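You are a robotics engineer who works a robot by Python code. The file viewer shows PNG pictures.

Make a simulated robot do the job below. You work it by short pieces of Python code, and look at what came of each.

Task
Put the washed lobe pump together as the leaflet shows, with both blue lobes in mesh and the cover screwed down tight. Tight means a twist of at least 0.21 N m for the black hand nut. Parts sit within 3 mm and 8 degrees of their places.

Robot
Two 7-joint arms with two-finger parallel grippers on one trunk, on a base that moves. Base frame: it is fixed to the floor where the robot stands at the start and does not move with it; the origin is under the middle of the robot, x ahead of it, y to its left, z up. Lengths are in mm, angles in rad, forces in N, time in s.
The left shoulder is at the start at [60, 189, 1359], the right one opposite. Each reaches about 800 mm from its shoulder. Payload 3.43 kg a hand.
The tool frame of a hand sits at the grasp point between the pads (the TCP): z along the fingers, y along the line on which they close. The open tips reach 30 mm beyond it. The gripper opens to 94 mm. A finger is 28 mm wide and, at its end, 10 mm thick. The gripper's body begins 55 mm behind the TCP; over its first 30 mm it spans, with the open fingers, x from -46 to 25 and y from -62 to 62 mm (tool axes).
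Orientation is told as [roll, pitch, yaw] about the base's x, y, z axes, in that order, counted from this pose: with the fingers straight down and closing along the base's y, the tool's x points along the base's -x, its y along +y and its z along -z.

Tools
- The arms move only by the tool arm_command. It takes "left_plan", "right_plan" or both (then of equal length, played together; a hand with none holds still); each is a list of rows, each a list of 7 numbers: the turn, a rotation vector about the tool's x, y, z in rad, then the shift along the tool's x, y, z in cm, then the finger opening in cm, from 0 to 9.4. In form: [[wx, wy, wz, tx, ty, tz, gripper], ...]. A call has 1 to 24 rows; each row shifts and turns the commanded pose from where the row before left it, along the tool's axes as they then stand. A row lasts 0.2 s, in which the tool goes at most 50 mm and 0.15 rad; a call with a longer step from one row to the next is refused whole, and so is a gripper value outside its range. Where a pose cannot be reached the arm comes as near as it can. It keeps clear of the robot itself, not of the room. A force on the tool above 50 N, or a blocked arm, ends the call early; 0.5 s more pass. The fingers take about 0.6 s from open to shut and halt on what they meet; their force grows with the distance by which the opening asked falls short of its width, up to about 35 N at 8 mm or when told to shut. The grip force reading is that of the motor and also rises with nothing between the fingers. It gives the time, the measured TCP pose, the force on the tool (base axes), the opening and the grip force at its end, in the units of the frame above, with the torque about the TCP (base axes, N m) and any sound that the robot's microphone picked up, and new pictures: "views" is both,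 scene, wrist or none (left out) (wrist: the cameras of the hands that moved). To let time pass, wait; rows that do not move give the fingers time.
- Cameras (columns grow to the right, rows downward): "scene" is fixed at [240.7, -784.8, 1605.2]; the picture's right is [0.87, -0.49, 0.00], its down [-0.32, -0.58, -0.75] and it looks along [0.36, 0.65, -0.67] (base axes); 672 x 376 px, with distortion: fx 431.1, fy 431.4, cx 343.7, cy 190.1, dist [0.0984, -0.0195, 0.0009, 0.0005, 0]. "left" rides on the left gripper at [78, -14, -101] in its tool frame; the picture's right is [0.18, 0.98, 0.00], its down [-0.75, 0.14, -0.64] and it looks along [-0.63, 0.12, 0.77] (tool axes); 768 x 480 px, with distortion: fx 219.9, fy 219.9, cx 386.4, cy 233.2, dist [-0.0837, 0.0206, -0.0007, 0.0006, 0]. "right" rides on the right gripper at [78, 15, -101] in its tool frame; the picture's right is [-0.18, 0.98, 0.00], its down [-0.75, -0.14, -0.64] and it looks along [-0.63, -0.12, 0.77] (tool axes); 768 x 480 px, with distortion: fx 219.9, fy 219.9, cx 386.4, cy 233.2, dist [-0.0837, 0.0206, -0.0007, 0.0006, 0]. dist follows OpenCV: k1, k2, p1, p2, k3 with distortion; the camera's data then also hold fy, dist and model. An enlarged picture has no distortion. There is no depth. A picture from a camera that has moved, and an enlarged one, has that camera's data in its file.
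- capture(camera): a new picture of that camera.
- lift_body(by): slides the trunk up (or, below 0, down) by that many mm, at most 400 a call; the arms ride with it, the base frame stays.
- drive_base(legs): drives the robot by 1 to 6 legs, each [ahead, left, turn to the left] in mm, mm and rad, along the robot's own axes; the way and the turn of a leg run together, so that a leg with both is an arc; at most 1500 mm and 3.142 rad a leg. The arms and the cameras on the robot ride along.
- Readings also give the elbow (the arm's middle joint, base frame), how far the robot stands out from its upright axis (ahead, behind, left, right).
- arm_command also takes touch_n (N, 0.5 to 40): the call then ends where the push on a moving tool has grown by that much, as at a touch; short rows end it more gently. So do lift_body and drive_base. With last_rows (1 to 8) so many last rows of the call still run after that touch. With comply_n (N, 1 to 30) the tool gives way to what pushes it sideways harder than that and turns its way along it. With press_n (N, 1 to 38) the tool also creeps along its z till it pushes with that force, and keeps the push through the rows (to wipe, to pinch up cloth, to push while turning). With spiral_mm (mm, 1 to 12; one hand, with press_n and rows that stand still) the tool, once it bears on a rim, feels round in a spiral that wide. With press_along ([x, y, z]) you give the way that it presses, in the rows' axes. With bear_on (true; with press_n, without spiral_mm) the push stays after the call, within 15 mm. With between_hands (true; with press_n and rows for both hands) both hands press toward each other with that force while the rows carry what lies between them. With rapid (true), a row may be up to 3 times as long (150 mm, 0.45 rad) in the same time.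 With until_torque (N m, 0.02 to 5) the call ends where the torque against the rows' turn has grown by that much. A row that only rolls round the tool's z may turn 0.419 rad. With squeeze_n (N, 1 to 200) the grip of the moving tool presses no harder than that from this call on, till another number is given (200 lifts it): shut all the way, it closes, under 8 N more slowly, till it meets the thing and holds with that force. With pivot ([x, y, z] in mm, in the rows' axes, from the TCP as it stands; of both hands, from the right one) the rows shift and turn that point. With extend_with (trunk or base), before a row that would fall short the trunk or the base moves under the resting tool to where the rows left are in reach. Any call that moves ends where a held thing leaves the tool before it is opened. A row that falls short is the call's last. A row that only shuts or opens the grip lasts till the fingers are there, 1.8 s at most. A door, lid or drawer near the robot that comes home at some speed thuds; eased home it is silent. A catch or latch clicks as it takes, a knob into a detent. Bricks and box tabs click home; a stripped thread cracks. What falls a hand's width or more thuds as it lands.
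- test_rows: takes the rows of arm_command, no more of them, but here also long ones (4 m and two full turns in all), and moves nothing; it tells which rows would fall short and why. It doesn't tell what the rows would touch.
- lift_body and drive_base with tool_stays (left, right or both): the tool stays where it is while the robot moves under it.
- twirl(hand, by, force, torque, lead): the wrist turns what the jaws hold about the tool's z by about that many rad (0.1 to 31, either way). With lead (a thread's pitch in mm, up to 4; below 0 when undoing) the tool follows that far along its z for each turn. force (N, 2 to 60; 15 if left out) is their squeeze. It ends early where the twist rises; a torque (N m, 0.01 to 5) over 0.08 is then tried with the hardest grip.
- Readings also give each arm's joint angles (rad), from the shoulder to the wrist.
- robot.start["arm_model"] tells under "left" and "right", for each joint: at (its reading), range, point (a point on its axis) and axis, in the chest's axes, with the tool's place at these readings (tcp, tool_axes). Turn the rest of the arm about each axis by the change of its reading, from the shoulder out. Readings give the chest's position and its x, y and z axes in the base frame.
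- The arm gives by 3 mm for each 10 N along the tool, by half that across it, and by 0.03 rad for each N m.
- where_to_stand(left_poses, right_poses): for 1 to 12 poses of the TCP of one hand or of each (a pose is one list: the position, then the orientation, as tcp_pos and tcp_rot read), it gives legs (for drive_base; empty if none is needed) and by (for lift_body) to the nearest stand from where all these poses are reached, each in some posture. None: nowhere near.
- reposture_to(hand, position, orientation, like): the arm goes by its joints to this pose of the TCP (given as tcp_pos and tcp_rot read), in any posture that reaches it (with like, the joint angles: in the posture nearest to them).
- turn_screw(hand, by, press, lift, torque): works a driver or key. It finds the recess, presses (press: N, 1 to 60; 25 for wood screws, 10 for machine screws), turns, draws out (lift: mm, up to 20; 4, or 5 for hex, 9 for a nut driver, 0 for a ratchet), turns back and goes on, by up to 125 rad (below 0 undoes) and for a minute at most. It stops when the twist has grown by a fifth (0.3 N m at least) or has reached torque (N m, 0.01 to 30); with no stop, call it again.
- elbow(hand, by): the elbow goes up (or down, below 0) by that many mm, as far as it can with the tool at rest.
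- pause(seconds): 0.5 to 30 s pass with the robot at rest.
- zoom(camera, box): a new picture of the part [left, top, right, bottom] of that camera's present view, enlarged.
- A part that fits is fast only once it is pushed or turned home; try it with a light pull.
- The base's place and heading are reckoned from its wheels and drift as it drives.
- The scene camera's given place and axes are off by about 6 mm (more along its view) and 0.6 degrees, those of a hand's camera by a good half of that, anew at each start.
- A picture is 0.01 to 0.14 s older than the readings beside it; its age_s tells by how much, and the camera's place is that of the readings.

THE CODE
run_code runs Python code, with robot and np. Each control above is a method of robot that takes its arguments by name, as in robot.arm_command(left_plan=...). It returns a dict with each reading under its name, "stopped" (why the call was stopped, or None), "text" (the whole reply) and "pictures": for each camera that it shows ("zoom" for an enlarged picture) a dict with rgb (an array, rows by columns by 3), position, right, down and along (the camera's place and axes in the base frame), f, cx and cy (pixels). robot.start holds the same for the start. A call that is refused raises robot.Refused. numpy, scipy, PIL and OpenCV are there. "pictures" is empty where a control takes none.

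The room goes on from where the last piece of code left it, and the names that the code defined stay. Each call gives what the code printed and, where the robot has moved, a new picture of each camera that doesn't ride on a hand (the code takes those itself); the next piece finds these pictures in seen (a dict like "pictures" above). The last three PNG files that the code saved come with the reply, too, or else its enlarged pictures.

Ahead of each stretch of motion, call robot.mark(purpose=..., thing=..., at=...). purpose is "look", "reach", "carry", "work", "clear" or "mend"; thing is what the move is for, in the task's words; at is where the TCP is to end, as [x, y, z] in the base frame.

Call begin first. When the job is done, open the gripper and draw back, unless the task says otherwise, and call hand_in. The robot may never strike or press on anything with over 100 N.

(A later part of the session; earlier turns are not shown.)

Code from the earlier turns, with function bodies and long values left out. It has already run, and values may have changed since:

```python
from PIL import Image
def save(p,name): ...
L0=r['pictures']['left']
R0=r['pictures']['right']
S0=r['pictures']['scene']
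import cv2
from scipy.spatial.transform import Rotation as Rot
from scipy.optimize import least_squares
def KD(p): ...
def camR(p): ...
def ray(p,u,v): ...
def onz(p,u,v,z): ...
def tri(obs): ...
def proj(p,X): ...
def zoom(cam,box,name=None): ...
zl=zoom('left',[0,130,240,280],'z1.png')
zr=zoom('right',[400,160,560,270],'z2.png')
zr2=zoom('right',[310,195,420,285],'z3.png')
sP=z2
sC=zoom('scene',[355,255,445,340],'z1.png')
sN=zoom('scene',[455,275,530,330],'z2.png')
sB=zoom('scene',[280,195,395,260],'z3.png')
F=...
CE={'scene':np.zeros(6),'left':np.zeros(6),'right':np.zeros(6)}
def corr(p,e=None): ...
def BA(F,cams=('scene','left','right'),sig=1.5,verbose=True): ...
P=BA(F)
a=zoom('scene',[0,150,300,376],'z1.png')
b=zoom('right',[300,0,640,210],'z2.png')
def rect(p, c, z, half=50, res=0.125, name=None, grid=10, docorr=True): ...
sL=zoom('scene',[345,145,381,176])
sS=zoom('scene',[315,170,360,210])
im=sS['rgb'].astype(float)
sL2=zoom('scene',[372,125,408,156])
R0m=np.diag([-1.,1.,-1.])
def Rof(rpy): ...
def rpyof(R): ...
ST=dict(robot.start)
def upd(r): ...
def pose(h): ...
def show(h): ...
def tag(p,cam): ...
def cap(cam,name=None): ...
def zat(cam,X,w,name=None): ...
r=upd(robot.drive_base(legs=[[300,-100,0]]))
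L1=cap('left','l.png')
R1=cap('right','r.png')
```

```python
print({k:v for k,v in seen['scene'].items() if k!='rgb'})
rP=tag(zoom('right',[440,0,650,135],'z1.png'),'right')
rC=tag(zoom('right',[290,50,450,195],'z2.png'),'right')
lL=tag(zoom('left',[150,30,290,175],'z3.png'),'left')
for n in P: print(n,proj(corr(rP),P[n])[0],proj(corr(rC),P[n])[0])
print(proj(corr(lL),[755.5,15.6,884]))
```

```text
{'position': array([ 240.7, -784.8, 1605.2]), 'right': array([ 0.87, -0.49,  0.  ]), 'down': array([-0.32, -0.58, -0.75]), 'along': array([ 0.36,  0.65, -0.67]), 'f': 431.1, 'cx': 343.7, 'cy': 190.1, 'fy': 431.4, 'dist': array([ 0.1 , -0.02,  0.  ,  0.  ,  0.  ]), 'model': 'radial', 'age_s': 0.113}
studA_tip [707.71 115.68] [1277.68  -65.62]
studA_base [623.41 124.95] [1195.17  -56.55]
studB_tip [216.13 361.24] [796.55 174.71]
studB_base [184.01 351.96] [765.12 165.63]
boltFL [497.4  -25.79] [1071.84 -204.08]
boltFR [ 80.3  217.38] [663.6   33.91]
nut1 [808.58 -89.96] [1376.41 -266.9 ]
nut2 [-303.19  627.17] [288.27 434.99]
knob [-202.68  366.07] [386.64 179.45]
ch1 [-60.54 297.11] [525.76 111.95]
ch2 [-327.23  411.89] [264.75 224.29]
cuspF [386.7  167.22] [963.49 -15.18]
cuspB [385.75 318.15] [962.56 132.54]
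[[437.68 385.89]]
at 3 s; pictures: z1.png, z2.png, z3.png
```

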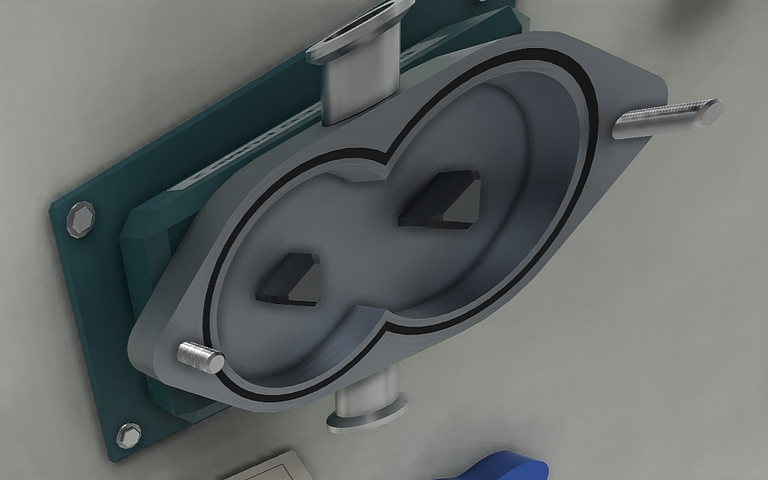

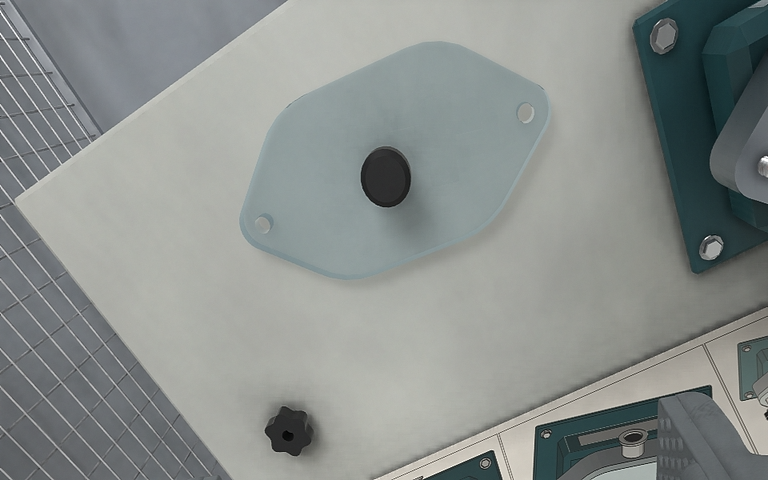

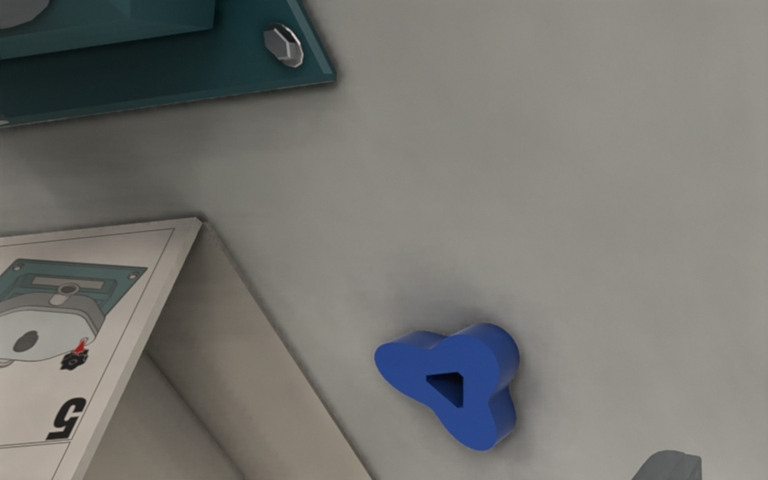

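```python
for p in (L0,zl,R0,zr,zr2): p['old']=True
CE['drift']=np.zeros(6)
def corr(p,e=None,E=None):
    E=E or CE
    if e is None: e=E[p['cam']]
    R=camR(p); q=dict(p); R2=R@Rot.from_rotvec(e[:3]).as_matrix(); o=np.array(p['position'])+R@e[3:]
    if p.get('old'):
        d=E['drift']; Rd=Rot.from_rotvec(d[:3]).as_matrix(); c0=np.array([300,-100,1200.]); o=Rd@(o-c0)+c0+d[3:]; R2=Rd@R2
    q['right'],q['down'],q['along']=R2.T; q['position']=o
    return q
PRI={'scene':np.r_[[np.radians(.45)]*3,[5]*3],'left':np.r_[[np.radians(.25)]*3,[2.5]*3],'right':np.r_[[np.radians(.25)]*3,[2.5]*3],'drift':np.array([.001,.001,.005,3,3,.3])}
def BA(F,cams=('scene','left','right','drift'),sig=1.2,verbose=True):
    names=list(F); X0=np.concatenate([tri([(corr(p),u,v) for p,u,v in F[n]])[0] for n in names]); nc=len(cams)
    def res(x):
        E=dict(CE); E.update({c:x[6*i:6*i+6] for i,c in enumerate(cams)}); r=[]
        for c in cams: r+=list(E[c]/PRI[c])
        for j,n in enumerate(names):
            X=x[6*nc+3*j:6*nc+3*j+3]
            for p,u,v in F[n]: r+=list((proj(corr(p,E=E),X)[0]-[u,v])/sig)
        return np.array(r)
    s=least_squares(res,np.concatenate([CE[c] for c in cams]+[X0]),x_scale='jac',loss='soft_l1',f_scale=2)
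    for i,c in enumerate(cams):
        CE[c]=s.x[6*i:6*i+6]
        if verbose: print(c,np.degrees(CE[c][:3]),CE[c][3:])
    P={n:s.x[6*nc+3*j:6*nc+3*j+3] for j,n in enumerate(names)}
    if verbose:
        for n in names: print(n,P[n],[np.round(proj(corr(p),P[n])[0]-[u,v],1).tolist() for p,u,v in F[n]])
    return P
u,v=proj(corr(sL),[755.5,15.6,884])[0]
F['lobe1']=[(sL,u,v),(lL,449,386)]
F['studA_tip'].append((rP,711.5,113)); F['studB_tip'].append((rP,216.5,363)); F['boltFR']+= [(rP,81,220),(rC,664,36)]
F['boltBR']=[(sB,585,149),(rP,130,435),(rC,712,247)]
F['boltBL']=[(zl,598,247),(lL,279,44)]
F['cuspF'].append((rP,388.5,164)); F['cuspB'].append((rP,386.5,321))
F['nut2'].append((rC,287.5,435.5)); F['knob'].append((rC,385.5,178)); F['ch1'].append((rC,526,112.5)); F['ch2'].append((rC,262.5,224.5))
P=BA(F)

from scipy.spatial.transform import Slerp
def Ry(deg): return Rof([0,0,np.radians(deg)])
def rows_from(p0,Rs,poses,grips):
    rows=[];p,R=p0,Rs
    for (q,Q),g in zip(poses,grips):
        rows.append([float(x) for x in np.r_[Rot.from_matrix(R.T@Q).as_rotvec(),R.T@(q-p)/10,g/10]]); p,R=q,Q
    return rows
CMD={}
GR={'left':94.,'right':94.}
def plan(h,wps,R1=None,grip=None,vmax=40,wmax=.13,blend=30,n=None,rot_span=(0,1),grip_span=(0,1),start=None):
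    """smooth path through waypoints (corners rounded), eased in and out"""
    p0,Rs=start or pose(h)
    if R1 is None: R1=Rs
    pts=[p0]+[np.array(w,float) for w in wps]; dense=[pts[0]]
    for i in range(1,len(pts)-1):
        a_,b_,c_=pts[i-1],pts[i],pts[i+1]; la,lc=np.linalg.norm(a_-b_),np.linalg.norm(c_-b_)
        A=b_+(a_-b_)/la*min(blend,la*.5); C=b_+(c_-b_)/lc*min(blend,lc*.5)
        for t in np.linspace(0,1,15): dense.append((1-t)**2*A+2*t*(1-t)*b_+t*t*C)
    dense.append(pts[-1]); dense=np.array(dense); s=np.r_[0,np.cumsum(np.linalg.norm(np.diff(dense,axis=0),axis=1)+1e-9)]
    rv=Rot.from_matrix(Rs.T@R1).as_rotvec(); g0=GR[h]; g1=g0 if grip is None else grip
    def prof(t,a=.25):
        vv=1/(1-a); return np.where(t<a,vv*t*t/(2*a),np.where(t>1-a,1-vv*(1-t)**2/(2*a),vv*(t-a/2)))
    for N in ([n] if n else range(2,60)):
        f=prof(np.arange(1,N+1)/N)
        fr=np.clip((f-rot_span[0])/(rot_span[1]-rot_span[0]),0,1); fg=np.clip((f-grip_span[0])/(grip_span[1]-grip_span[0]),0,1)
        poses=[(np.array([np.interp(x*s[-1],s,dense[:,k]) for k in range(3)]),Rs@Rot.from_rotvec(rv*y).as_matrix()) for x,y in zip(f,fr)]
        rows=rows_from(p0,Rs,poses,[g1 if y>0 else g0 for y in fg]); A=np.array(rows)
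        if np.linalg.norm(A[:,3:6],axis=1).max()*10<=vmax and np.linalg.norm(A[:,:3],axis=1).max()<=wmax: break
    return rows
def run(h,rows,quiet=False,**kw):
    r=upd(robot.arm_command(**{h+'_plan':rows},**kw)); GR[h]=rows[-1][6]*10
    if not quiet: show(h)
    extra=[l for l in r['text'].split('\n') if not l.startswith(('left_','right_','time_s','trunk','robot x','stands','chest'))]
    if extra: print(extra)
    return r
def go(h,wps,R1=None,grip=None,kw={},**pk):
    rows=plan(h,wps,R1,grip,**pk); assert len(rows)<=24,len(rows)
    r=run(h,rows,**kw); return r
def test(h,wps,R1=None,grip=None,**pk):
    rows=plan(h,wps,R1,grip,**pk); print(len(rows),robot.test_rows(**{h+'_plan':rows})['text'])
test('left',[[762,20,1010],[762,18,905]],Ry(-74),80,rot_span=(0,.75))
```

```text
scene [ 0.11  0.25 -0.31] [-0.12 -2.64  0.91]
left [ 0.02  0.18 -0.07] [-0.3   1.15  0.98]
right [-0.09 -0.05 -0.  ] [-0.83 -1.52 -0.83]
drift [-0.01  0.    0.06] [-0.96 -0.45  0.04]
studA_tip [567.87 -46.66 993.55] [[-0.8, 0.0], [-0.0, 0.3], [-0.2, 0.2]]
studA_base [567.66 -46.2  958.12] [[0.7, -0.8], [0.0, -1.3]]
studB_tip [ 613.37 -206.16  993.3 ] [[-0.2, 1.0], [0.1, 2.0], [-0.9, 0.5], [0.9, -0.1], [-0.1, -0.6]]
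studB_base [ 614.14 -206.23  957.73] [[0.4, -1.4], [0.3, -2.3], [0.3, 0.5], [-0.8, -0.2]]
boltFL [510.48 -53.18 869.02] [[0.5, 1.1], [-0.4, -0.3], [1.9, 0.6]]
boltFR [ 561.07 -231.95  869.36] [[1.4, 0.5], [0.8, 1.5], [0.8, -0.4], [-0.4, -1.0], [-0.1, -0.5]]
nut1 [516.15  59.45 879.91] [[0.3, -0.2], [-0.0, -0.2], [-0.0, -0.2]]
nut2 [ 737.41 -498.78  879.88] [[0.1, -0.2], [-0.3, -0.3], [0.2, -0.1]]
knob [ 592.86 -388.84  898.34] [[-0.8, 0.0], [-0.6, -0.1], [0.2, 1.0]]
ch1 [ 580.23 -306.98  868.57] [[0.2, 0.1], [0.4, 0.2], [-0.2, -0.3]]
ch2 [ 605.69 -470.91  868.49] [[-0.4, 0.5], [-0.5, 0.7], [1.0, 0.0]]
cuspF [ 563.22 -133.16  957.76] [[-0.3, -0.7], [-0.2, -1.9], [0.0, 0.9]]
cuspB [ 618.32 -119.1   958.9 ] [[0.0, -0.7], [0.4, 7.0], [-2.1, -1.5], [-0.0, -1.0]]
lobe1 [756.74  20.15 881.94] [[-0.3, 0.2], [-0.3, 1.0]]
boltBR [ 669.69 -201.06  871.9 ] [[-0.4, 0.0], [-0.2, 0.3], [0.0, 0.2]]
boltBL [620.01 -23.76 867.25] [[0.0, -0.0], [-0.0, 0.0]]
18 every row is in reach
at 3 s; pictures: scene
```

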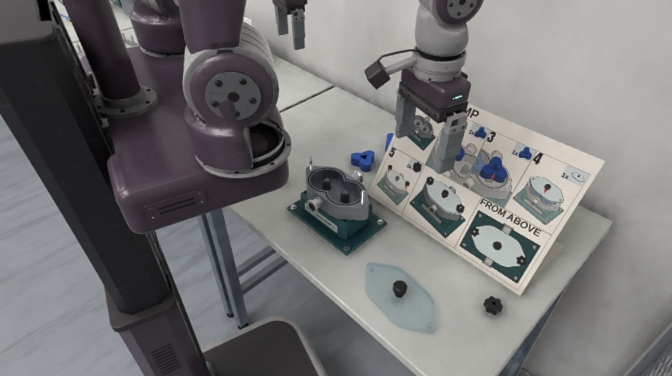

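```python
S=corr(S0)
o,d=ray(S,167,17); t=np.linspace(300,800,501); X=o+t[:,None]*d; e=np.hypot(X[:,0]-319.4,X[:,2]-1435.7); print('disc at',X[e.argmin()],e.min())
print('leaf corner',tri([(S,417,82),(corr(L0),135,364),(corr(L1),80,281),(corr(R1),607,268)]))
robot.mark(purpose="reach",thing="first blue lobe",at=[762,22,904])
go('left',[[762.5,21.8,1030],[762.5,21.8,965]],Ry(-74),84,rot_span=(0,.85),blend=50)
a1=cap('left','l.png'); a2=zat('left',[756.7,20.1,883],200,'z1.png')
```

```text
disc at [ 307.79 -283.59 1431.32] 12.406744322051454
leaf corner (array([ 844.7 ,  -57.78, 1120.14]), [0.8, 1.2, 1.2, 1.6])
t 6.9 left [760.8, 22.3, 968.1] [  0.4    0.   -74.14] F [0.5, -1.0, 0.5] T [-0.01, -0.01, 0.0] open 84.0 grip 0.0 stopped None
["left joints allow a turn about the tool's z of: [1.745, -4.014]"]
at 7 s; pictures: scene, l.png, z1.png
```

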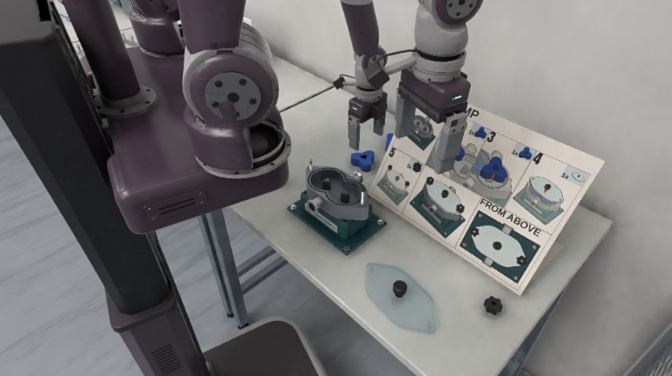

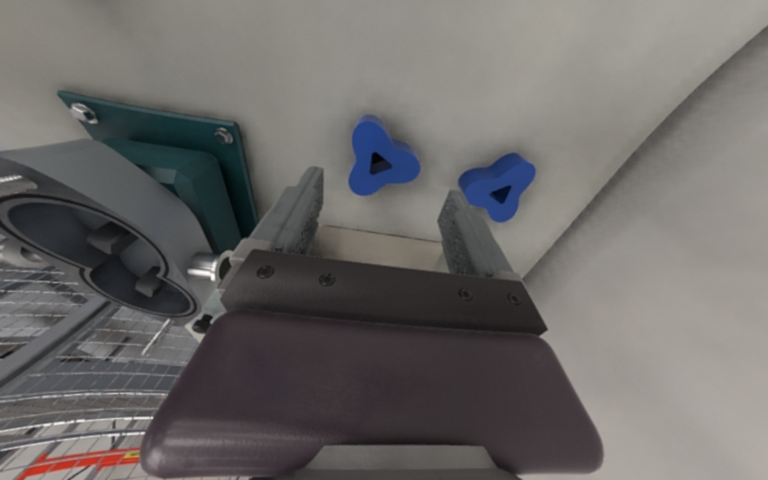

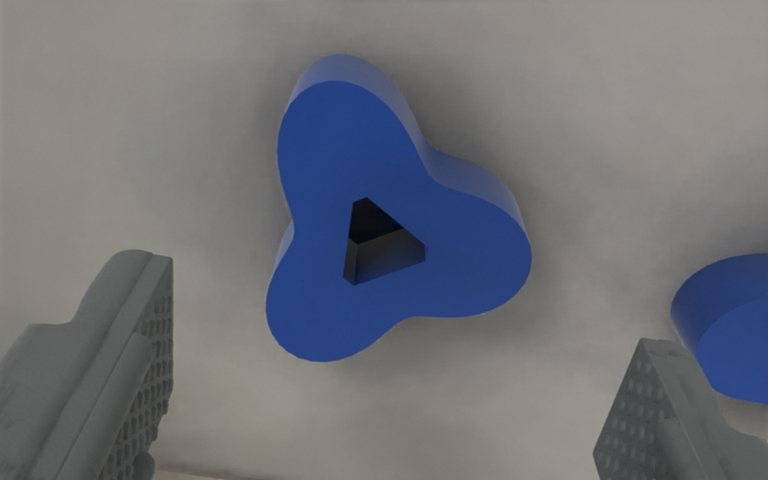

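```python
r=robot.capture(camera='left'); print(r['text']); print(r.keys())
print(a1['position'],camR(a1)); print(a2['position'])
# camera mount from the start picture
def mount(p,h,st):
    Rt=Rof(st[h+'_tcp_rot']); return Rt.T@(np.array(p['position'])-st[h+'_tcp_pos']),Rt.T@camR(p)
print(mount(L0,'left',robot.start)); print(mount(a1,'left',ST)); print(L1['tcp'][1].T@(L1['position']-L1['tcp'][0]))
print(mount(R0,'right',robot.start)); print(R1['tcp'][1].T@(R1['position']-R1['tcp'][0]))
a3=tag(zoom('left',[440,140,560,230],'z2.png'),'left')
a4=tag(zoom('left',[0,80,260,345],'z3.png'),'left')
rect(a2,(757,20),883,name='z1.png');
```

```text
taken
dict_keys(['stopped', 'text', 'taken', 'pictures'])
[ 724.8   91.7 1067.5] [[ 0.89  0.34  0.29]
 [ 0.45 -0.69 -0.57]
 [ 0.01  0.64 -0.77]]
[ 724.8   91.7 1067.5]
(array([  78.5 ,  -15.1 , -100.46]), array([[ 0.18, -0.75, -0.63],
       [ 0.98,  0.14,  0.12],
       [ 0.  , -0.64,  0.77]]))
(array([ 76.6 , -14.97, -99.51]), array([[ 0.18, -0.75, -0.63],
       [ 0.98,  0.14,  0.12],
       [-0.  , -0.64,  0.77]]))
[  78.04  -14.31 -100.18]
(array([  77.1 ,   15.2 , -100.52]), array([[-0.18, -0.75, -0.63],
       [ 0.98, -0.14, -0.12],
       [-0.  , -0.64,  0.77]]))
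[  75.86   14.5  -101.13]
at 7 s; pictures: z2.png, z3.png, z1.png
```

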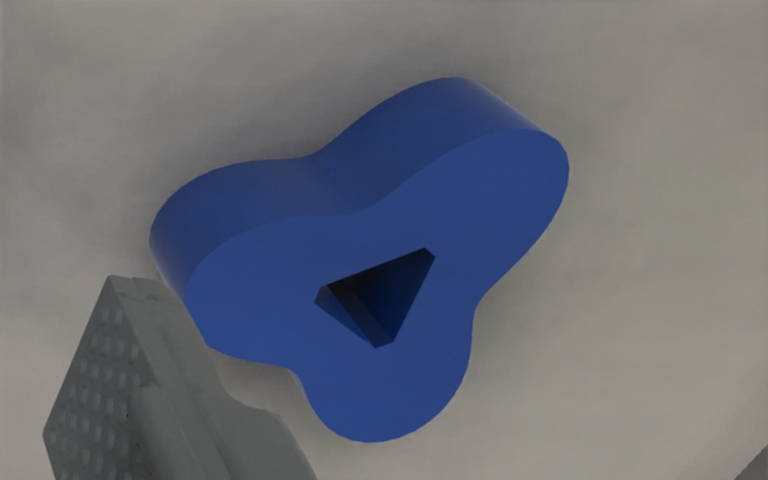

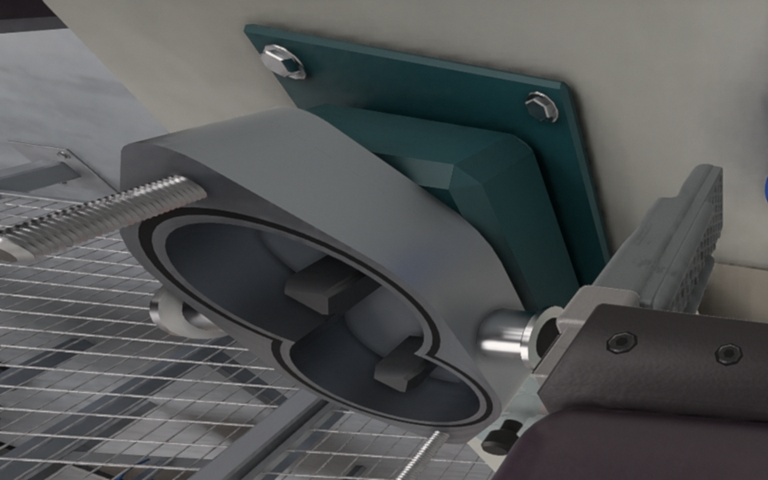

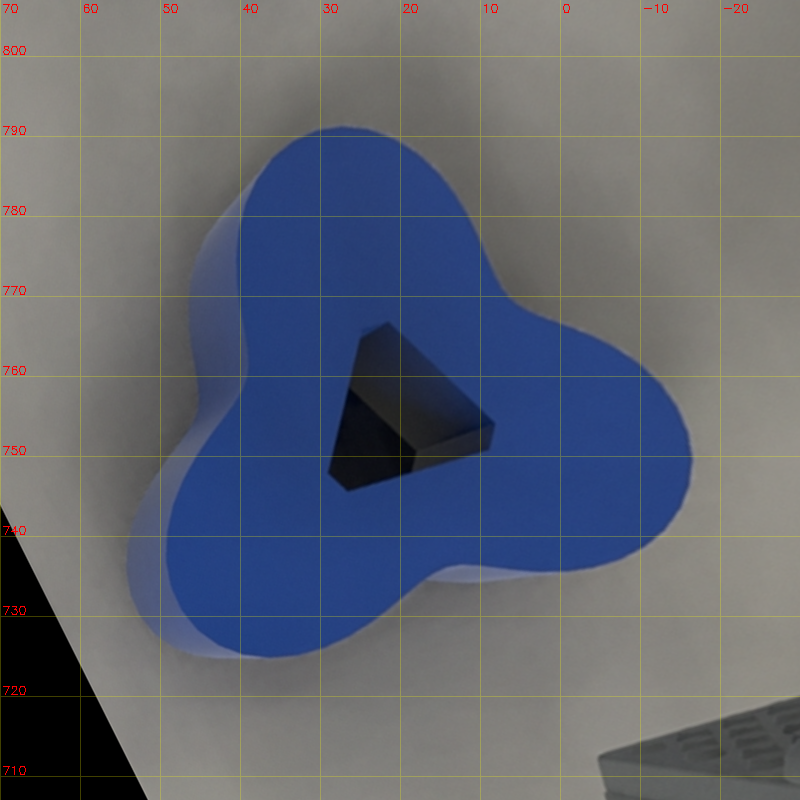

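```python
f1=tag(zoom('left',[270,155,350,225]),'left'); f2=tag(zoom('left',[420,180,500,250]),'left')
def enh(p,name,lo=0,hi=255,g=1,s=1,box=None):
    im=(p['rgb'] if isinstance(p,dict) else p).astype(float)
    if box: im=im[box[1]:box[3],box[0]:box[2]]
    im=(255*np.clip((im-lo)/(hi-lo),0,1)**g).astype('u1'); I=Image.fromarray(im)
    I.resize((int(I.width*s),int(I.height*s)),Image.BICUBIC).save(name)
enh(f1,'z1.png',30,160); enh(f2,'z2.png',30,160)
Ms=[mount(L0,'left',robot.start)[1],mount(a1,'left',ST)[1],L1['tcp'][1].T@camR(L1)]
for M in Ms: print(np.degrees(Rot.from_matrix(M).as_euler('xyz')))
Mr=[mount(R0,'right',robot.start)[1],R1['tcp'][1].T@camR(R1)]
for M in Mr: print(np.degrees(Rot.from_matrix(M).as_euler('xyz')))
```

```text
[-39.97  -0.04  79.44]
[-39.9    0.03  79.35]
[-39.93  -0.09  79.44]
[-39.86   0.13 100.59]
[-39.84   0.   100.63]
at 7 s; pictures: z1.png, z2.png
```

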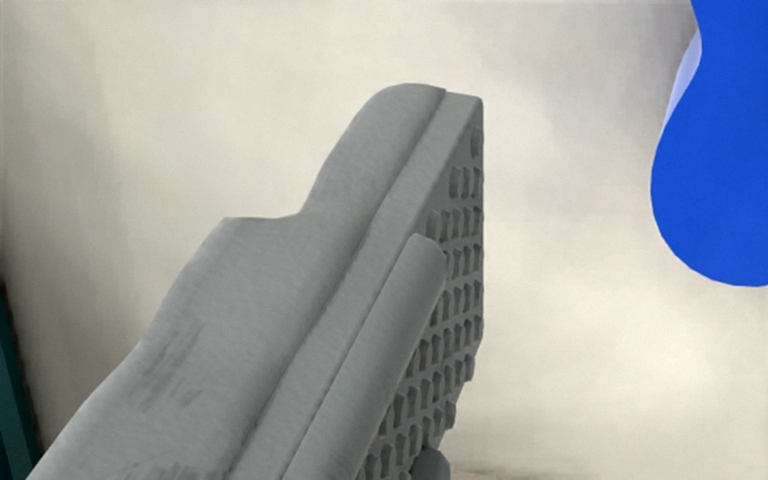

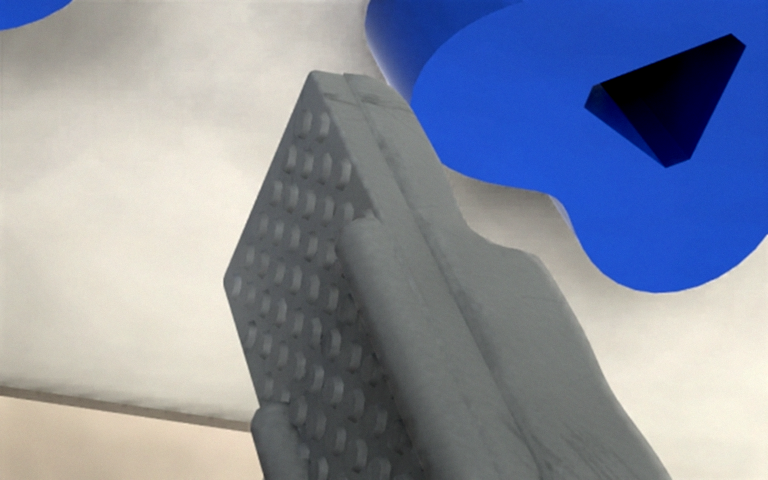

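```python
MNT={'left':(np.array([77.8,-14.5,-100.6]),Rot.from_euler('xyz',[-39.92,-0.03,79.41],degrees=True).as_matrix()),
     'right':(np.array([77.6,14.7,-100.7]),Rot.from_euler('xyz',[-39.87,0.05,100.6],degrees=True).as_matrix())}
def tcp_of(p):
    t,M=MNT[p['cam']]; Rt=camR(p)@M.T; return np.array(p['position'])-Rt@t,Rt
def intool(p,docorr=True):
    t,M=MNT[p['cam']]; q=dict(p); q['position']=t; q['right'],q['down'],q['along']=M.T; q.pop('old',None)
    return corr(q) if docorr else q
for dc in (False,True):
    print([onz(intool(p,dc),u,v,30) for p,u,v in [(f1,482,98),(f1,483,335),(f2,311,71),(f2,223,282)]])
t,Rt=tcp_of(a1); print(t,np.degrees(rpyof(Rt)))

from scipy.ndimage import map_coordinates, gaussian_filter
def edges(p,uv,nrm,w=6,sg=1.0,chan=None,sign=0,thr=3):
    im=gaussian_filter(p['rgb'].astype(float),(sg,sg,0)); H,W=im.shape[:2]
    t=np.arange(-w,w+.01,.25); S=uv[:,None,:]+t[None,:,None]*nrm[:,None,:]
    V=np.stack([map_coordinates(im[...,c],[S[...,1],S[...,0]],order=3,mode='nearest') for c in range(3)],-1)
    G=np.gradient(V,.25,axis=1)
    G=np.linalg.norm(G,axis=-1) if chan is None else (G@np.array(chan))
    G=G*sign if sign else np.abs(G)
    k=G.argmax(1); ok=(k>1)&(k<len(t)-2)&(G.max(1)>thr)&(uv[:,0]>w)&(uv[:,0]<W-w)&(uv[:,1]>w)&(uv[:,1]<H-w)
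    return S[np.arange(len(uv)),k],ok
def rot2(a): a=np.radians(a); return np.array([[np.cos(a),-np.sin(a)],[np.sin(a),np.cos(a)]])
LS=np.array([28.2,4.35,7.25,11.45])  # pitch radius, rolling radius, hole inradius, hole corner
def lobe2d(sh,eps=0):
    Rp,r,a,b=sh; t=np.linspace(0,2*np.pi,150,endpoint=False)+eps
    ph=(t+np.pi/6)%(2*np.pi/3); epi=ph<np.pi/3; al=np.where(epi,ph,ph-np.pi/3)*6
    z=np.exp(1j*t)*np.where(epi,Rp+r-r*np.exp(1j*al),Rp-r+r*np.exp(-1j*al))
    return np.r_[np.c_[z.real,z.imag],tri2d(a,b,eps)]
def tri2d(a,b,eps=0,n=12):
    hl=(b-a*.5)/np.sin(np.pi/3); s=np.linspace(-.8,.8,n)*hl+eps*10
    return np.concatenate([np.c_[np.full(n,a),s]@rot2(60+120*k).T for k in range(3)])
def place(P2,x,y,z,ang): return np.c_[P2@rot2(ang).T+[x,y],np.full(len(P2),z)]
def normals(q,X,X2):
    uv=proj(q,X); d=proj(q,X2)-uv; d/=np.linalg.norm(d,axis=1)[:,None]+1e-12; return uv,np.c_[d[:,1],-d[:,0]]
def overlay(p,uvs,name,s=1.5,lo=0,hi=255):
    im=(255*np.clip((p['rgb'].astype(float)-lo)/(hi-lo),0,1)).astype('u1')
    im=cv2.resize(im,None,fx=s,fy=s,interpolation=cv2.INTER_CUBIC)
    for uv,c in zip(uvs,[(255,0,0),(0,255,0),(255,255,0),(0,255,255),(255,0,255)]):
        for u,v in uv:
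            if abs(u)<5000 and abs(v)<5000: cv2.circle(im,(int(((u+.5)*s-.5)*16),int(((v+.5)*s-.5)*16)),16,c,-1,cv2.LINE_AA,4)
    Image.fromarray(im).save(name)
overlay(a2,[proj(corr(a2),place(lobe2d(LS),755,20,883,16))],'z1.png')
```

```text
[array([ 15.43, -43.  ,  30.  ]), array([-10.93, -42.87,  30.  ]), array([15.56, 40.41, 30.  ]), array([-10.97,  40.43,  30.  ])]
[array([ 13.95, -42.61,  30.  ]), array([-12.38, -42.39,  30.  ]), array([14.26, 40.79, 30.  ]), array([-12.26,  40.89,  30.  ])]
[760.83  21.13 966.98] [  0.46   0.03 -74.09]
at 7 s; pictures: z1.png
```

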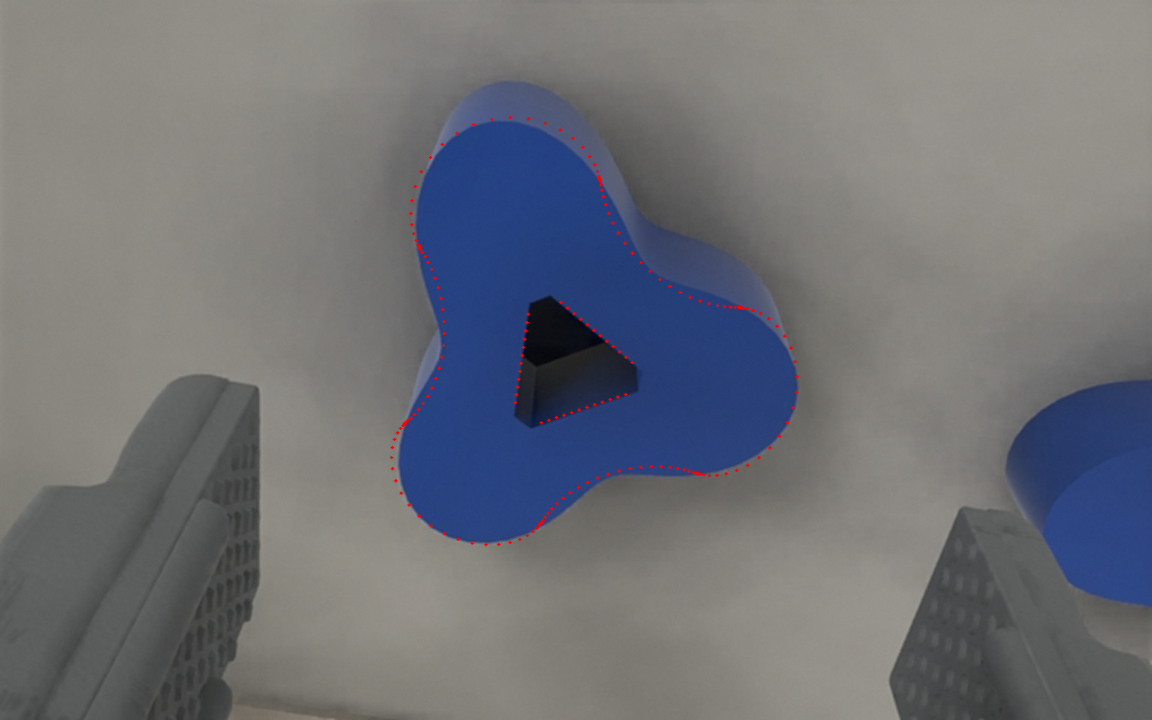

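```python
def fproj(q,X):
    Xc=(np.atleast_2d(X)-q['position'])@np.array([q['right'],q['down'],q['along']]).T; K,D=KD(q)
    x=Xc[:,0]/Xc[:,2];y=Xc[:,1]/Xc[:,2];r2=x*x+y*y;k=1+D[0]*r2+D[1]*r2*r2
    return np.c_[K[0,0]*(x*k+2*D[2]*x*y+D[3]*(r2+2*x*x))+K[0,2],K[1,1]*(y*k+D[2]*(r2+2*y*y)+2*D[3]*x*y)+K[1,2]]
def lobe2d(sh,eps=0):
    r0,r1,r2,a=sh; t=np.linspace(0,2*np.pi,120,endpoint=False)+eps; r=r0+r1*np.cos(3*t)+r2*np.cos(6*t)
    return np.r_[np.c_[r*np.cos(t),r*np.sin(t)],tri2d(a,11.45,eps)]
G={'LS':np.array([28,8.6,0,7.2]),'lobe1':np.array([755,20,883,16.]),'lobe2':np.array([875,45,883,82.]),
   'pump':np.array([590.7,-126.3,958,15.9]),'PS':np.array([30.,41.7,44.2,83,35.3]),'shaft':np.array([43,45.,5.0,-1.])}
G.update({k:v.copy() for k,v in CE.items()}); SG=dict(PRI)
def vkey(p): return 'v_%s_%s'%(p['cam'],np.round(p['position'],1).tolist())
def gc(p,g=None):
    g=g or G; q=corr(p,E=g)
    if p['cam']!='scene' and vkey(p) in g:
        e=g[vkey(p)]; R=Rot.from_rotvec(e[:3]).as_matrix()
        for k in ('right','down','along'): q[k]=R@q[k]
        q['position']=q['position']+e[3:]
    return q
def gt(p,g=None): return corr(intool(p,False),E=g or G)
def m_lobe(n): return lambda g,e=0: place(lobe2d(g['LS'],e),*g[n])
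def m_ring(g,e=0):
    c,r1,r2=g['PS'][:3]; t=np.radians(np.linspace(-38,218,40))+e; o=[]
    for r in (r1,r2):
        A=np.c_[r*np.cos(t),c+r*np.sin(t)]; o+=[A,-A]
    return place(np.concatenate(o),*g['pump'])
RSIGN=np.r_[np.ones(80),-np.ones(80)]
def shaftc(g,i): return place(np.array([[0,(1,-1)[i]*g['PS'][0]]]),*g['pump'])[0]
def m_shaft(g,e=0): return np.concatenate([place(tri2d(g['shaft'][2],g['shaft'][2]*1.6,e,8),*(shaftc(g,i)+[0,0,g['shaft'][3]]),g['shaft'][i]) for i in (0,1)])
def stud(g,i): return place(np.array([[0,(1,-1)[i]*g['PS'][3]]]),*g['pump'])[0]+[0,0,g['PS'][4]]
def meas(p,m,w=6,cam=gc,sign=None,mask=None,sg=1.,thr=1.5,shift=(0,0)):
    q=cam(p); uv,n=normals(q,m(G),m(G,1e-3)); uv=uv+shift
    if sign is None: e,ok=edges(p,uv,n,w,sg,thr=thr)
    else: e,ok=edges(p,uv,n*sign[:,None],w,sg,chan=[.33,.33,.33],sign=1,thr=thr)
    if mask is not None: ok&=mask
    return dict(p=p,m=m,e=e[ok],n=n[ok],ok=ok,cam=cam)
def eres(o,g): return ((fproj(o['cam'](o['p'],g),o['m'](g)[o['ok']])-o['e'])*o['n']).sum(1)
def solve(free,resf,f_scale=1.):
    sizes=np.cumsum([0]+[len(G[k]) for k in free])
    def un(x): g=dict(G); g.update({k:x[sizes[i]:sizes[i+1]] for i,k in enumerate(free)}); return g
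    def f(x):
        g=un(x); r=np.concatenate(resf(g))/f_scale; r=np.sign(r)*np.sqrt(np.log1p(r*r))*f_scale
        return np.concatenate([r]+[g[k]/SG[k] for k in free if k in SG])
    s=least_squares(f,np.concatenate([G[k] for k in free]),x_scale='jac',max_nfev=40); G.update(un(s.x)); return s
o=meas(a2,m_lobe('lobe1')); solve(['lobe1'],lambda g:[eres(o,g)]); print(G['lobe1'])
o=meas(a2,m_lobe('lobe1'),4); G['lobe1'][2]=883
overlay(a3,[fproj(gc(a3),m_lobe('lobe2')(G))],'z1.png',1)
overlay(a4,[fproj(gc(a4),m_ring(G)),fproj(gc(a4),m_shaft(G))],'z2.png',1.5,0,180)
o=meas(rP,m_ring,sign=RSIGN,w=4)
overlay(rP,[fproj(gc(rP),m_ring(G)),fproj(gc(rP),m_shaft(G)),o['e']],'z3.png',1.5,0,180); print(eres(o,G))
```

```text
[754.73  20.76 885.55  16.52]
[ 0.5   0.25  0.25  0.    0.    0.   -0.25 -0.25 -0.25 -0.25 -0.5  -0.5  -0.75 -0.75 -1.   -1.   -1.   -1.   -1.25 -1.5  -1.75 -2.   -2.   -2.   -2.   -2.25
 -2.   -2.   -1.75 -1.5  -0.75 -0.75 -0.5  -0.5  -0.25 -0.25 -0.   -0.    0.25  0.25 -1.25 -1.25 -1.   -0.75 -0.5  -0.25 -0.25 -0.   -0.   -0.    0.25  0.25
  0.25  0.5   0.5   0.5   0.5   0.5   0.5   0.5   0.5  -3.    0.75  0.75  0.5   0.5   0.25  0.25  0.25  0.25  0.25  0.25  0.   -0.25 -0.25 -0.25 -0.25 -0.5
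 -0.5   2.    1.75  1.5   1.25  1.25  1.    1.    1.    0.75  0.75  0.5   0.25  0.25  0.25  0.25  0.25 -0.   -0.   -0.25 -0.25 -0.25 -0.25 -0.   -0.    0.25
  0.25  0.25  0.5   0.5   0.75  0.75  1.    1.25  1.25  1.25  1.25  1.25  1.25  1.5   1.5   0.75  0.75  0.5   0.75  1.    1.    1.25  1.25  1.5   1.25  1.25
  1.25  1.5   1.5   1.5   1.75  1.75  1.75  1.75  1.75  0.5   0.25  2.    2.    2.    2.    1.75  1.75  1.5   1.5   1.25  1.    1.    1.    0.75  0.5   0.5
  0.5   0.5 ]
at 7 s; pictures: z1.png, z2.png, z3.png
```

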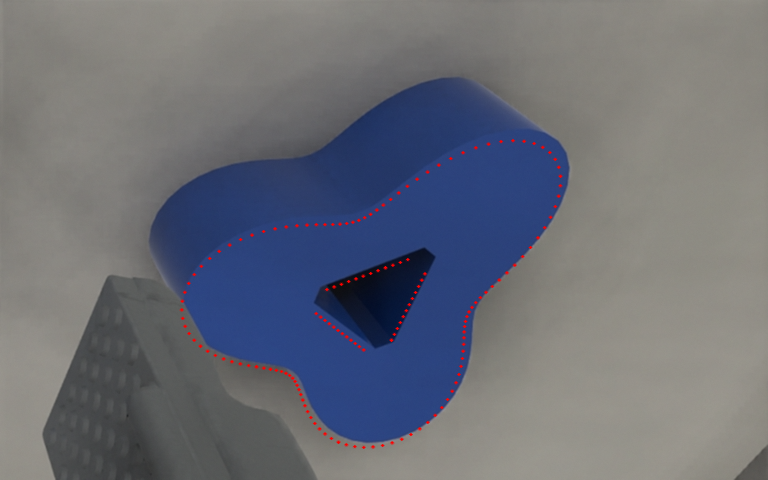

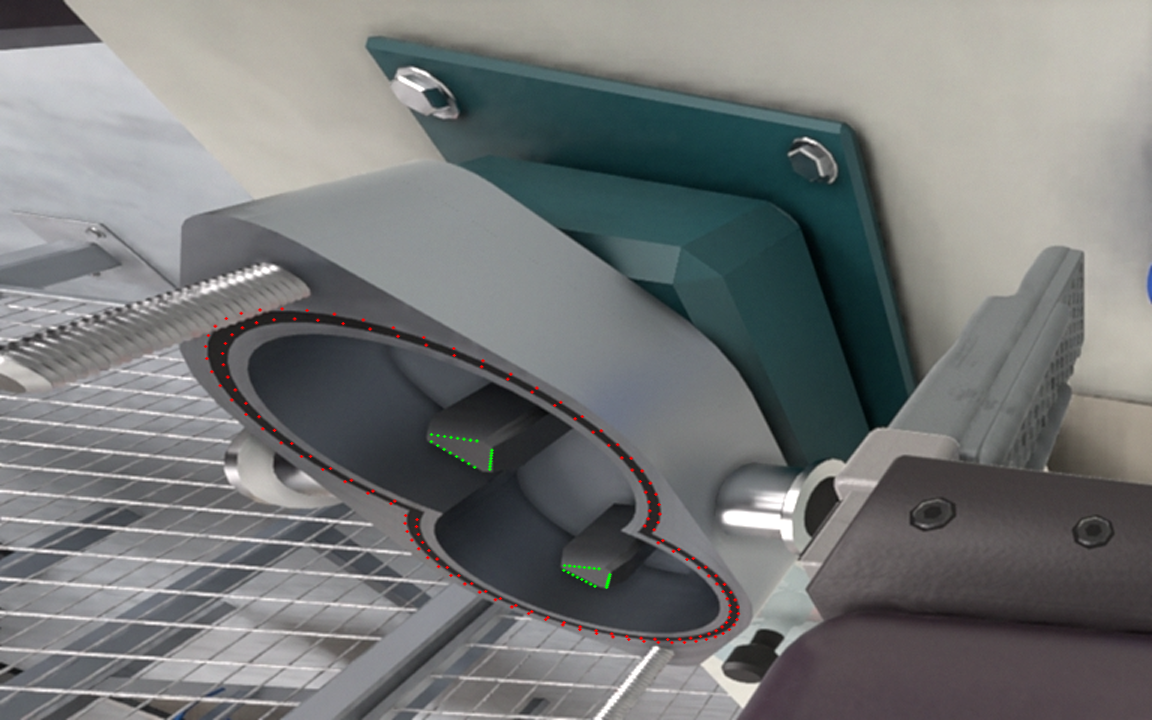

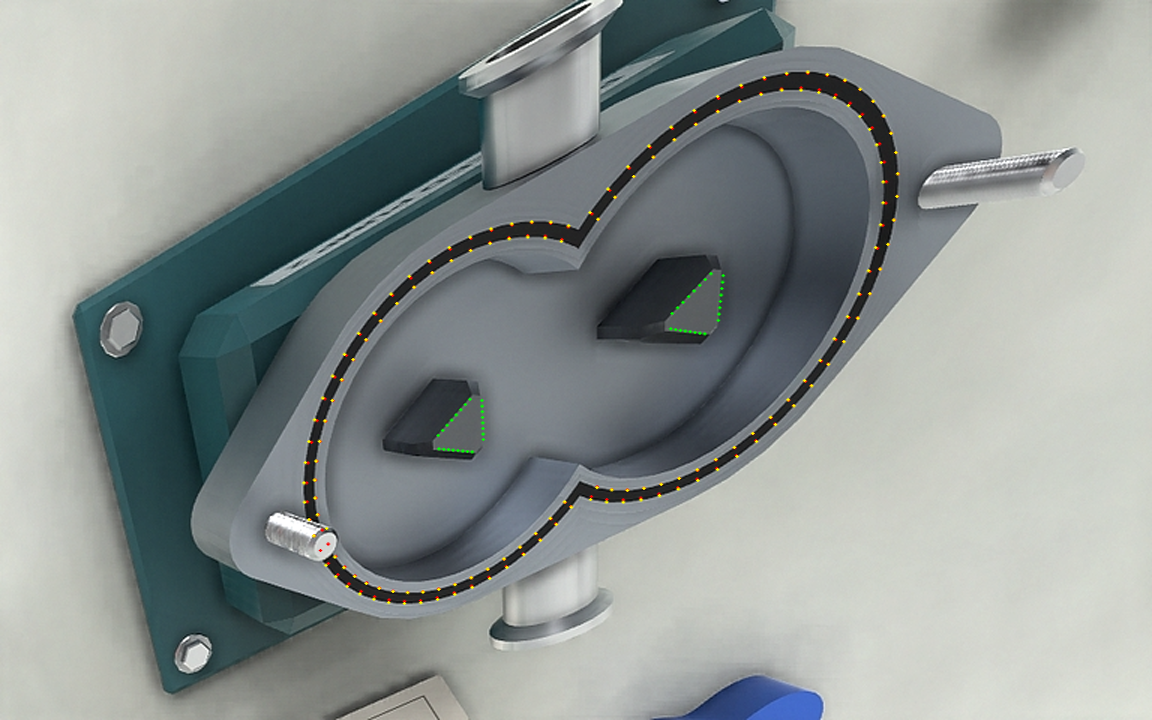

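```python
F.pop('lobe1'); F.pop('cuspB'); F.pop('cuspF'); F.pop('studA_base'); F.pop('studB_base')
F['boltFL'].append((a4,274,58)); F['boltBL'].append((a4,536,107))
for n in F:
    if not n.startswith('stud'): G['P_'+n]=P[n].copy()
def PT(g,n): return stud(g,0) if n=='studA_tip' else stud(g,1) if n=='studB_tip' else g['P_'+n]
FING=[(f1,482,98,1,-42),(f1,483,335,-1,-42),(f2,311,71,1,42),(f2,223,282,-1,42)]
G['fing']=np.array([0.,0,0]); SG['fing']=np.array([1,.7,1.])
EO=[(sP,m_ring,RSIGN),(zl,m_ring,RSIGN),(rP,m_ring,RSIGN),(a4,m_ring,RSIGN),(sS,m_shaft,None),(rP,m_shaft,None),(a4,m_shaft,None),
    (sL,m_lobe('lobe1'),None),(lL,m_lobe('lobe1'),None),(a2,m_lobe('lobe1'),None),(a3,m_lobe('lobe2'),None)]
o=meas(a3,m_lobe('lobe2'),14); solve(['lobe2'],lambda g:[eres(o,g)],3); print(G['lobe2'])
def GBA(ws=(5,3),extra=()):
    pics=[p for p,_,_ in EO]+[p for n in F for p,_,_ in F[n]]
    vs=sorted({vkey(p) for p in pics if p['cam']!='scene'})
    for v in vs: G.setdefault(v,np.zeros(6)); SG[v]=np.r_[[np.radians(.06)]*3,[.5]*3]
    for w in ws:
        O=[meas(p,m,w*(2 if p['f']>3000 else 1),sign=s) for p,m,s in EO]
        def rf(g):
            r=[eres(o,g)*(.25 if o['p']['f']>3000 else .5) for o in O]
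            for n in F:
                for p,u,v in F[n]: r.append((fproj(gc(p,g),PT(g,n))[0]-[u,v])/1.2)
            for p,u,v,sx,y in FING: r.append((fproj(gt(p,g),[sx*(13.25+g['fing'][0]),y+np.sign(y)*g['fing'][1],30+g['fing'][2]])[0]-[u,v])/2.5)
            r.append(np.array([(g['lobe1'][2]-g['lobe2'][2])/.1]))
            return r
        solve(['LS','lobe1','lobe2','pump','PS','shaft','fing','scene','left','right','drift']+[k for k in G if k.startswith('P_')]+vs+list(extra),rf)
    for k in ('scene','left','right','drift'): CE[k]=G[k].copy()
    for k,v in G.items():
        if len(v)==6: print(k,np.degrees(v[:3]),v[3:])
        else: print(k,v)
    print([round(float(np.median(np.abs(eres(o,G)))),2) for o in O])
import time; t0=time.time(); GBA(); print(time.time()-t0)
```

```text
[872.8   47.13 885.43  82.52]
LS [28.8   8.64  0.02  7.37]
lobe1 [756.32  19.47 882.83  16.34]
lobe2 [877.38  46.17 882.84  82.47]
pump [ 590.03 -126.96  958.95   15.91]
PS [29.97 41.52 44.49 82.89 35.62]
shaft [45.91 46.07  5.17 -1.01]
scene [ 0.17  0.32 -0.25] [-1.73 -1.85  2.08]
left [-0.13  0.06  0.07] [ 0.63  1.7  -0.62]
right [ 0.01 -0.08 -0.  ] [-0.87 -0.77 -1.31]
drift [0.   0.   0.02] [-0.87  0.07  0.03]
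P_boltFL [509.6  -52.33 870.29]
P_boltFR [ 560.25 -232.18  870.79]
P_nut1 [516.22  59.56 880.44]
P_nut2 [ 735.83 -498.57  880.89]
P_knob [ 591.87 -388.78  899.41]
P_ch1 [ 579.28 -307.02  869.75]
P_ch2 [ 604.54 -470.6   869.57]
P_boltBR [ 668.56 -201.46  873.2 ]
P_boltBL [618.81 -21.97 870.68]
fing [0.2  0.34 0.34]
v_left_[290.6, 356.5, 1263.5] [ 0.04  0.02 -0.  ] [-0.09  0.09 -0.19]
v_left_[590.7, 256.2, 1263.0] [-0.03  0.01 -0.02] [-0.11 -0.22  0.13]
v_left_[724.8, 91.7, 1067.5] [-0.02 -0.01  0.02] [0.26 0.13 0.03]
v_right_[242.4, -246.4, 1331.3] [-0.01 -0.02 -0.01] [ 0.06 -0.08  0.28]
v_right_[541.0, -348.4, 1331.7] [0.   0.03 0.01] [-0.13  0.06 -0.26]
[0.15, 0.04, 0.12, 0.18, 0.45, 0.24, 0.09, 0.19, 0.17, 0.07, 0.16]
13.58202338218689
at 7 s; pictures: none, as the robot has not moved
```

```python
def pose(h):
    p=robot.capture(camera=h)['pictures'][h]; p['cam']=h; return tcp_of(p)
def tag(p,cam): p['cam']=cam; return p
def show(h):
    t,R=pose(h)
    print('t',ST['time_s'],h,ST[h+'_tcp_pos'],np.degrees(ST[h+'_tcp_rot']),'| by cam',t,np.degrees(rpyof(R)),'\n F',ST[h+'_wrist_force'],'T',ST[h+'_ft_torque'],'open',ST[h+'_opening'],'grip',ST[h+'_grasp_force'],'stopped',ST['stopped'],'q',ST[h+'_joint angles'],'chest',ST['chest position'])
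go('left',[[762.2,21.1,940],[762.2,21.1,902]],Ry(-73.66),80,vmax=20,rot_span=(0,.5))
b1=zat('left',G['lobe1'][:3],260,'z1.png')
def held(p,init,name='z2.png',mask=None,ws=(14,6,3)):
    # lobe's top face in the tool frame: x,y,z,angle,tilt x,tilt y
    G['held']=np.array(init,float)
    for w in ws:
        o=meas(p,m_held,w,cam=gt,mask=mask); solve(['held'],lambda g:[eres(o,g)*.5,g['held'][4:]/1.0],max(1,w/6))
    overlay(p,[fproj(gt(p),m_held(G))],name,1.3); print('held',G['held'],np.median(np.abs(eres(o,G))))
    return G['held'].copy()
def m_held(g,e=0):
    h=g['held']; X=place(lobe2d(g['LS'],e),0,0,0,h[3]); return X@Rot.from_rotvec(np.radians([h[4],h[5],0])).as_matrix().T+h[:3]
t,R=tcp_of(b1); c=R.T@(G['lobe1'][:3]-t); print('expected',c)
held(b1,[*c,90,0,0])
```

```text
t 8.4 left [761.5, 20.8, 900.5] [ -0.17   0.   -73.8 ] | by cam [761.23  20.77 901.31] [ -0.15  -0.04 -73.69] 
 F [-0.2, 0.6, 0.1] T [-0.01, 0.01, -0.02] open 79.8 grip 0.1 stopped None q [-0.162, 1.211, 0.499, 1.154, 0.009, 0.279, -1.127] chest [298.4, -100.3, 1359.0]
["left joints allow a turn about the tool's z of: [1.745, -4.014]"]
expected [ 0.15 -5.03 18.5 ]
held [ 0.25 -5.57 19.18 89.97 -0.06  0.08] 0.014373866897824439
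at 8 s; pictures: scene, z1.png, z2.png
```

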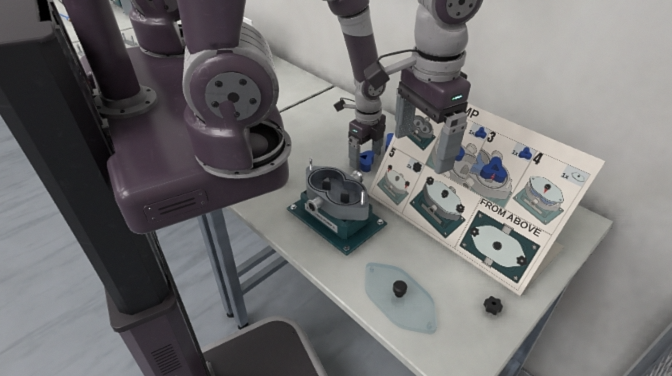

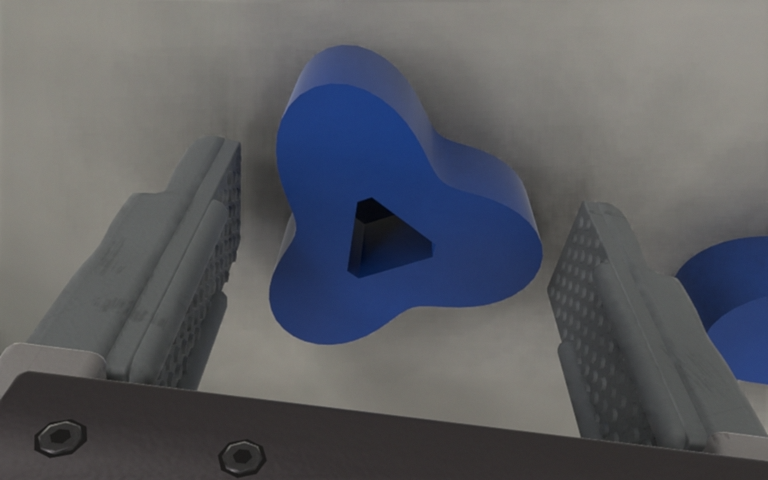

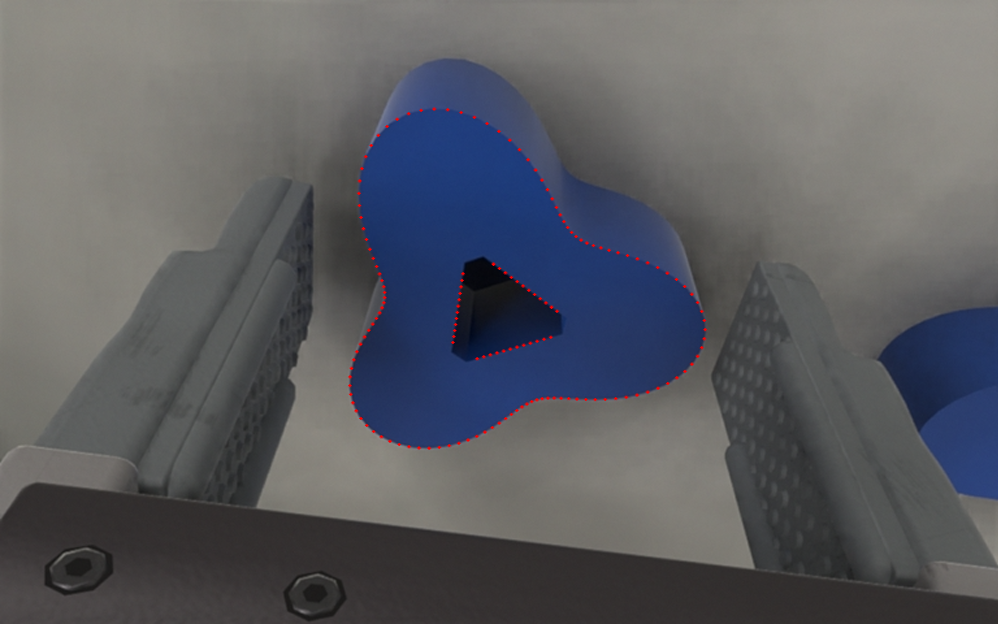

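```python
r=run('left',[[0,0,0,0,0,0,0]],squeeze_n=20)
b2=tag(zoom('left',[250,120,510,282]),'left')
H1=held(b2,G['held'])
print(shaftc(G,0),shaftc(G,1))
test('left',[[762,21,1045],[586,-93.6,1045],[586,-93.6,990]],Ry(-44.09),blend=60,rot_span=(.15,.85))
```

```text
t 9.9 left [762.0, 21.2, 900.1] [ -0.4    0.23 -73.63] | by cam [762.58  22.1  901.39] [ -0.37   0.16 -73.68] 
 F [0.5, -0.7, -1.3] T [0.04, -0.05, -0.04] open 61.6 grip 20.7 stopped None q [-0.162, 1.216, 0.494, 1.148, 0.003, 0.29, -1.124] chest [298.5, -100.3, 1358.9]
["left joints allow a turn about the tool's z of: [1.745, -4.014]"]
held [ 0.39 -6.15 18.72 89.89 -0.19  0.02] 0.06033788044636174
[581.82 -98.14 958.95] [ 598.25 -155.79  958.95]
13 every row is in reach
at 10 s; pictures: scene, z2.png
```

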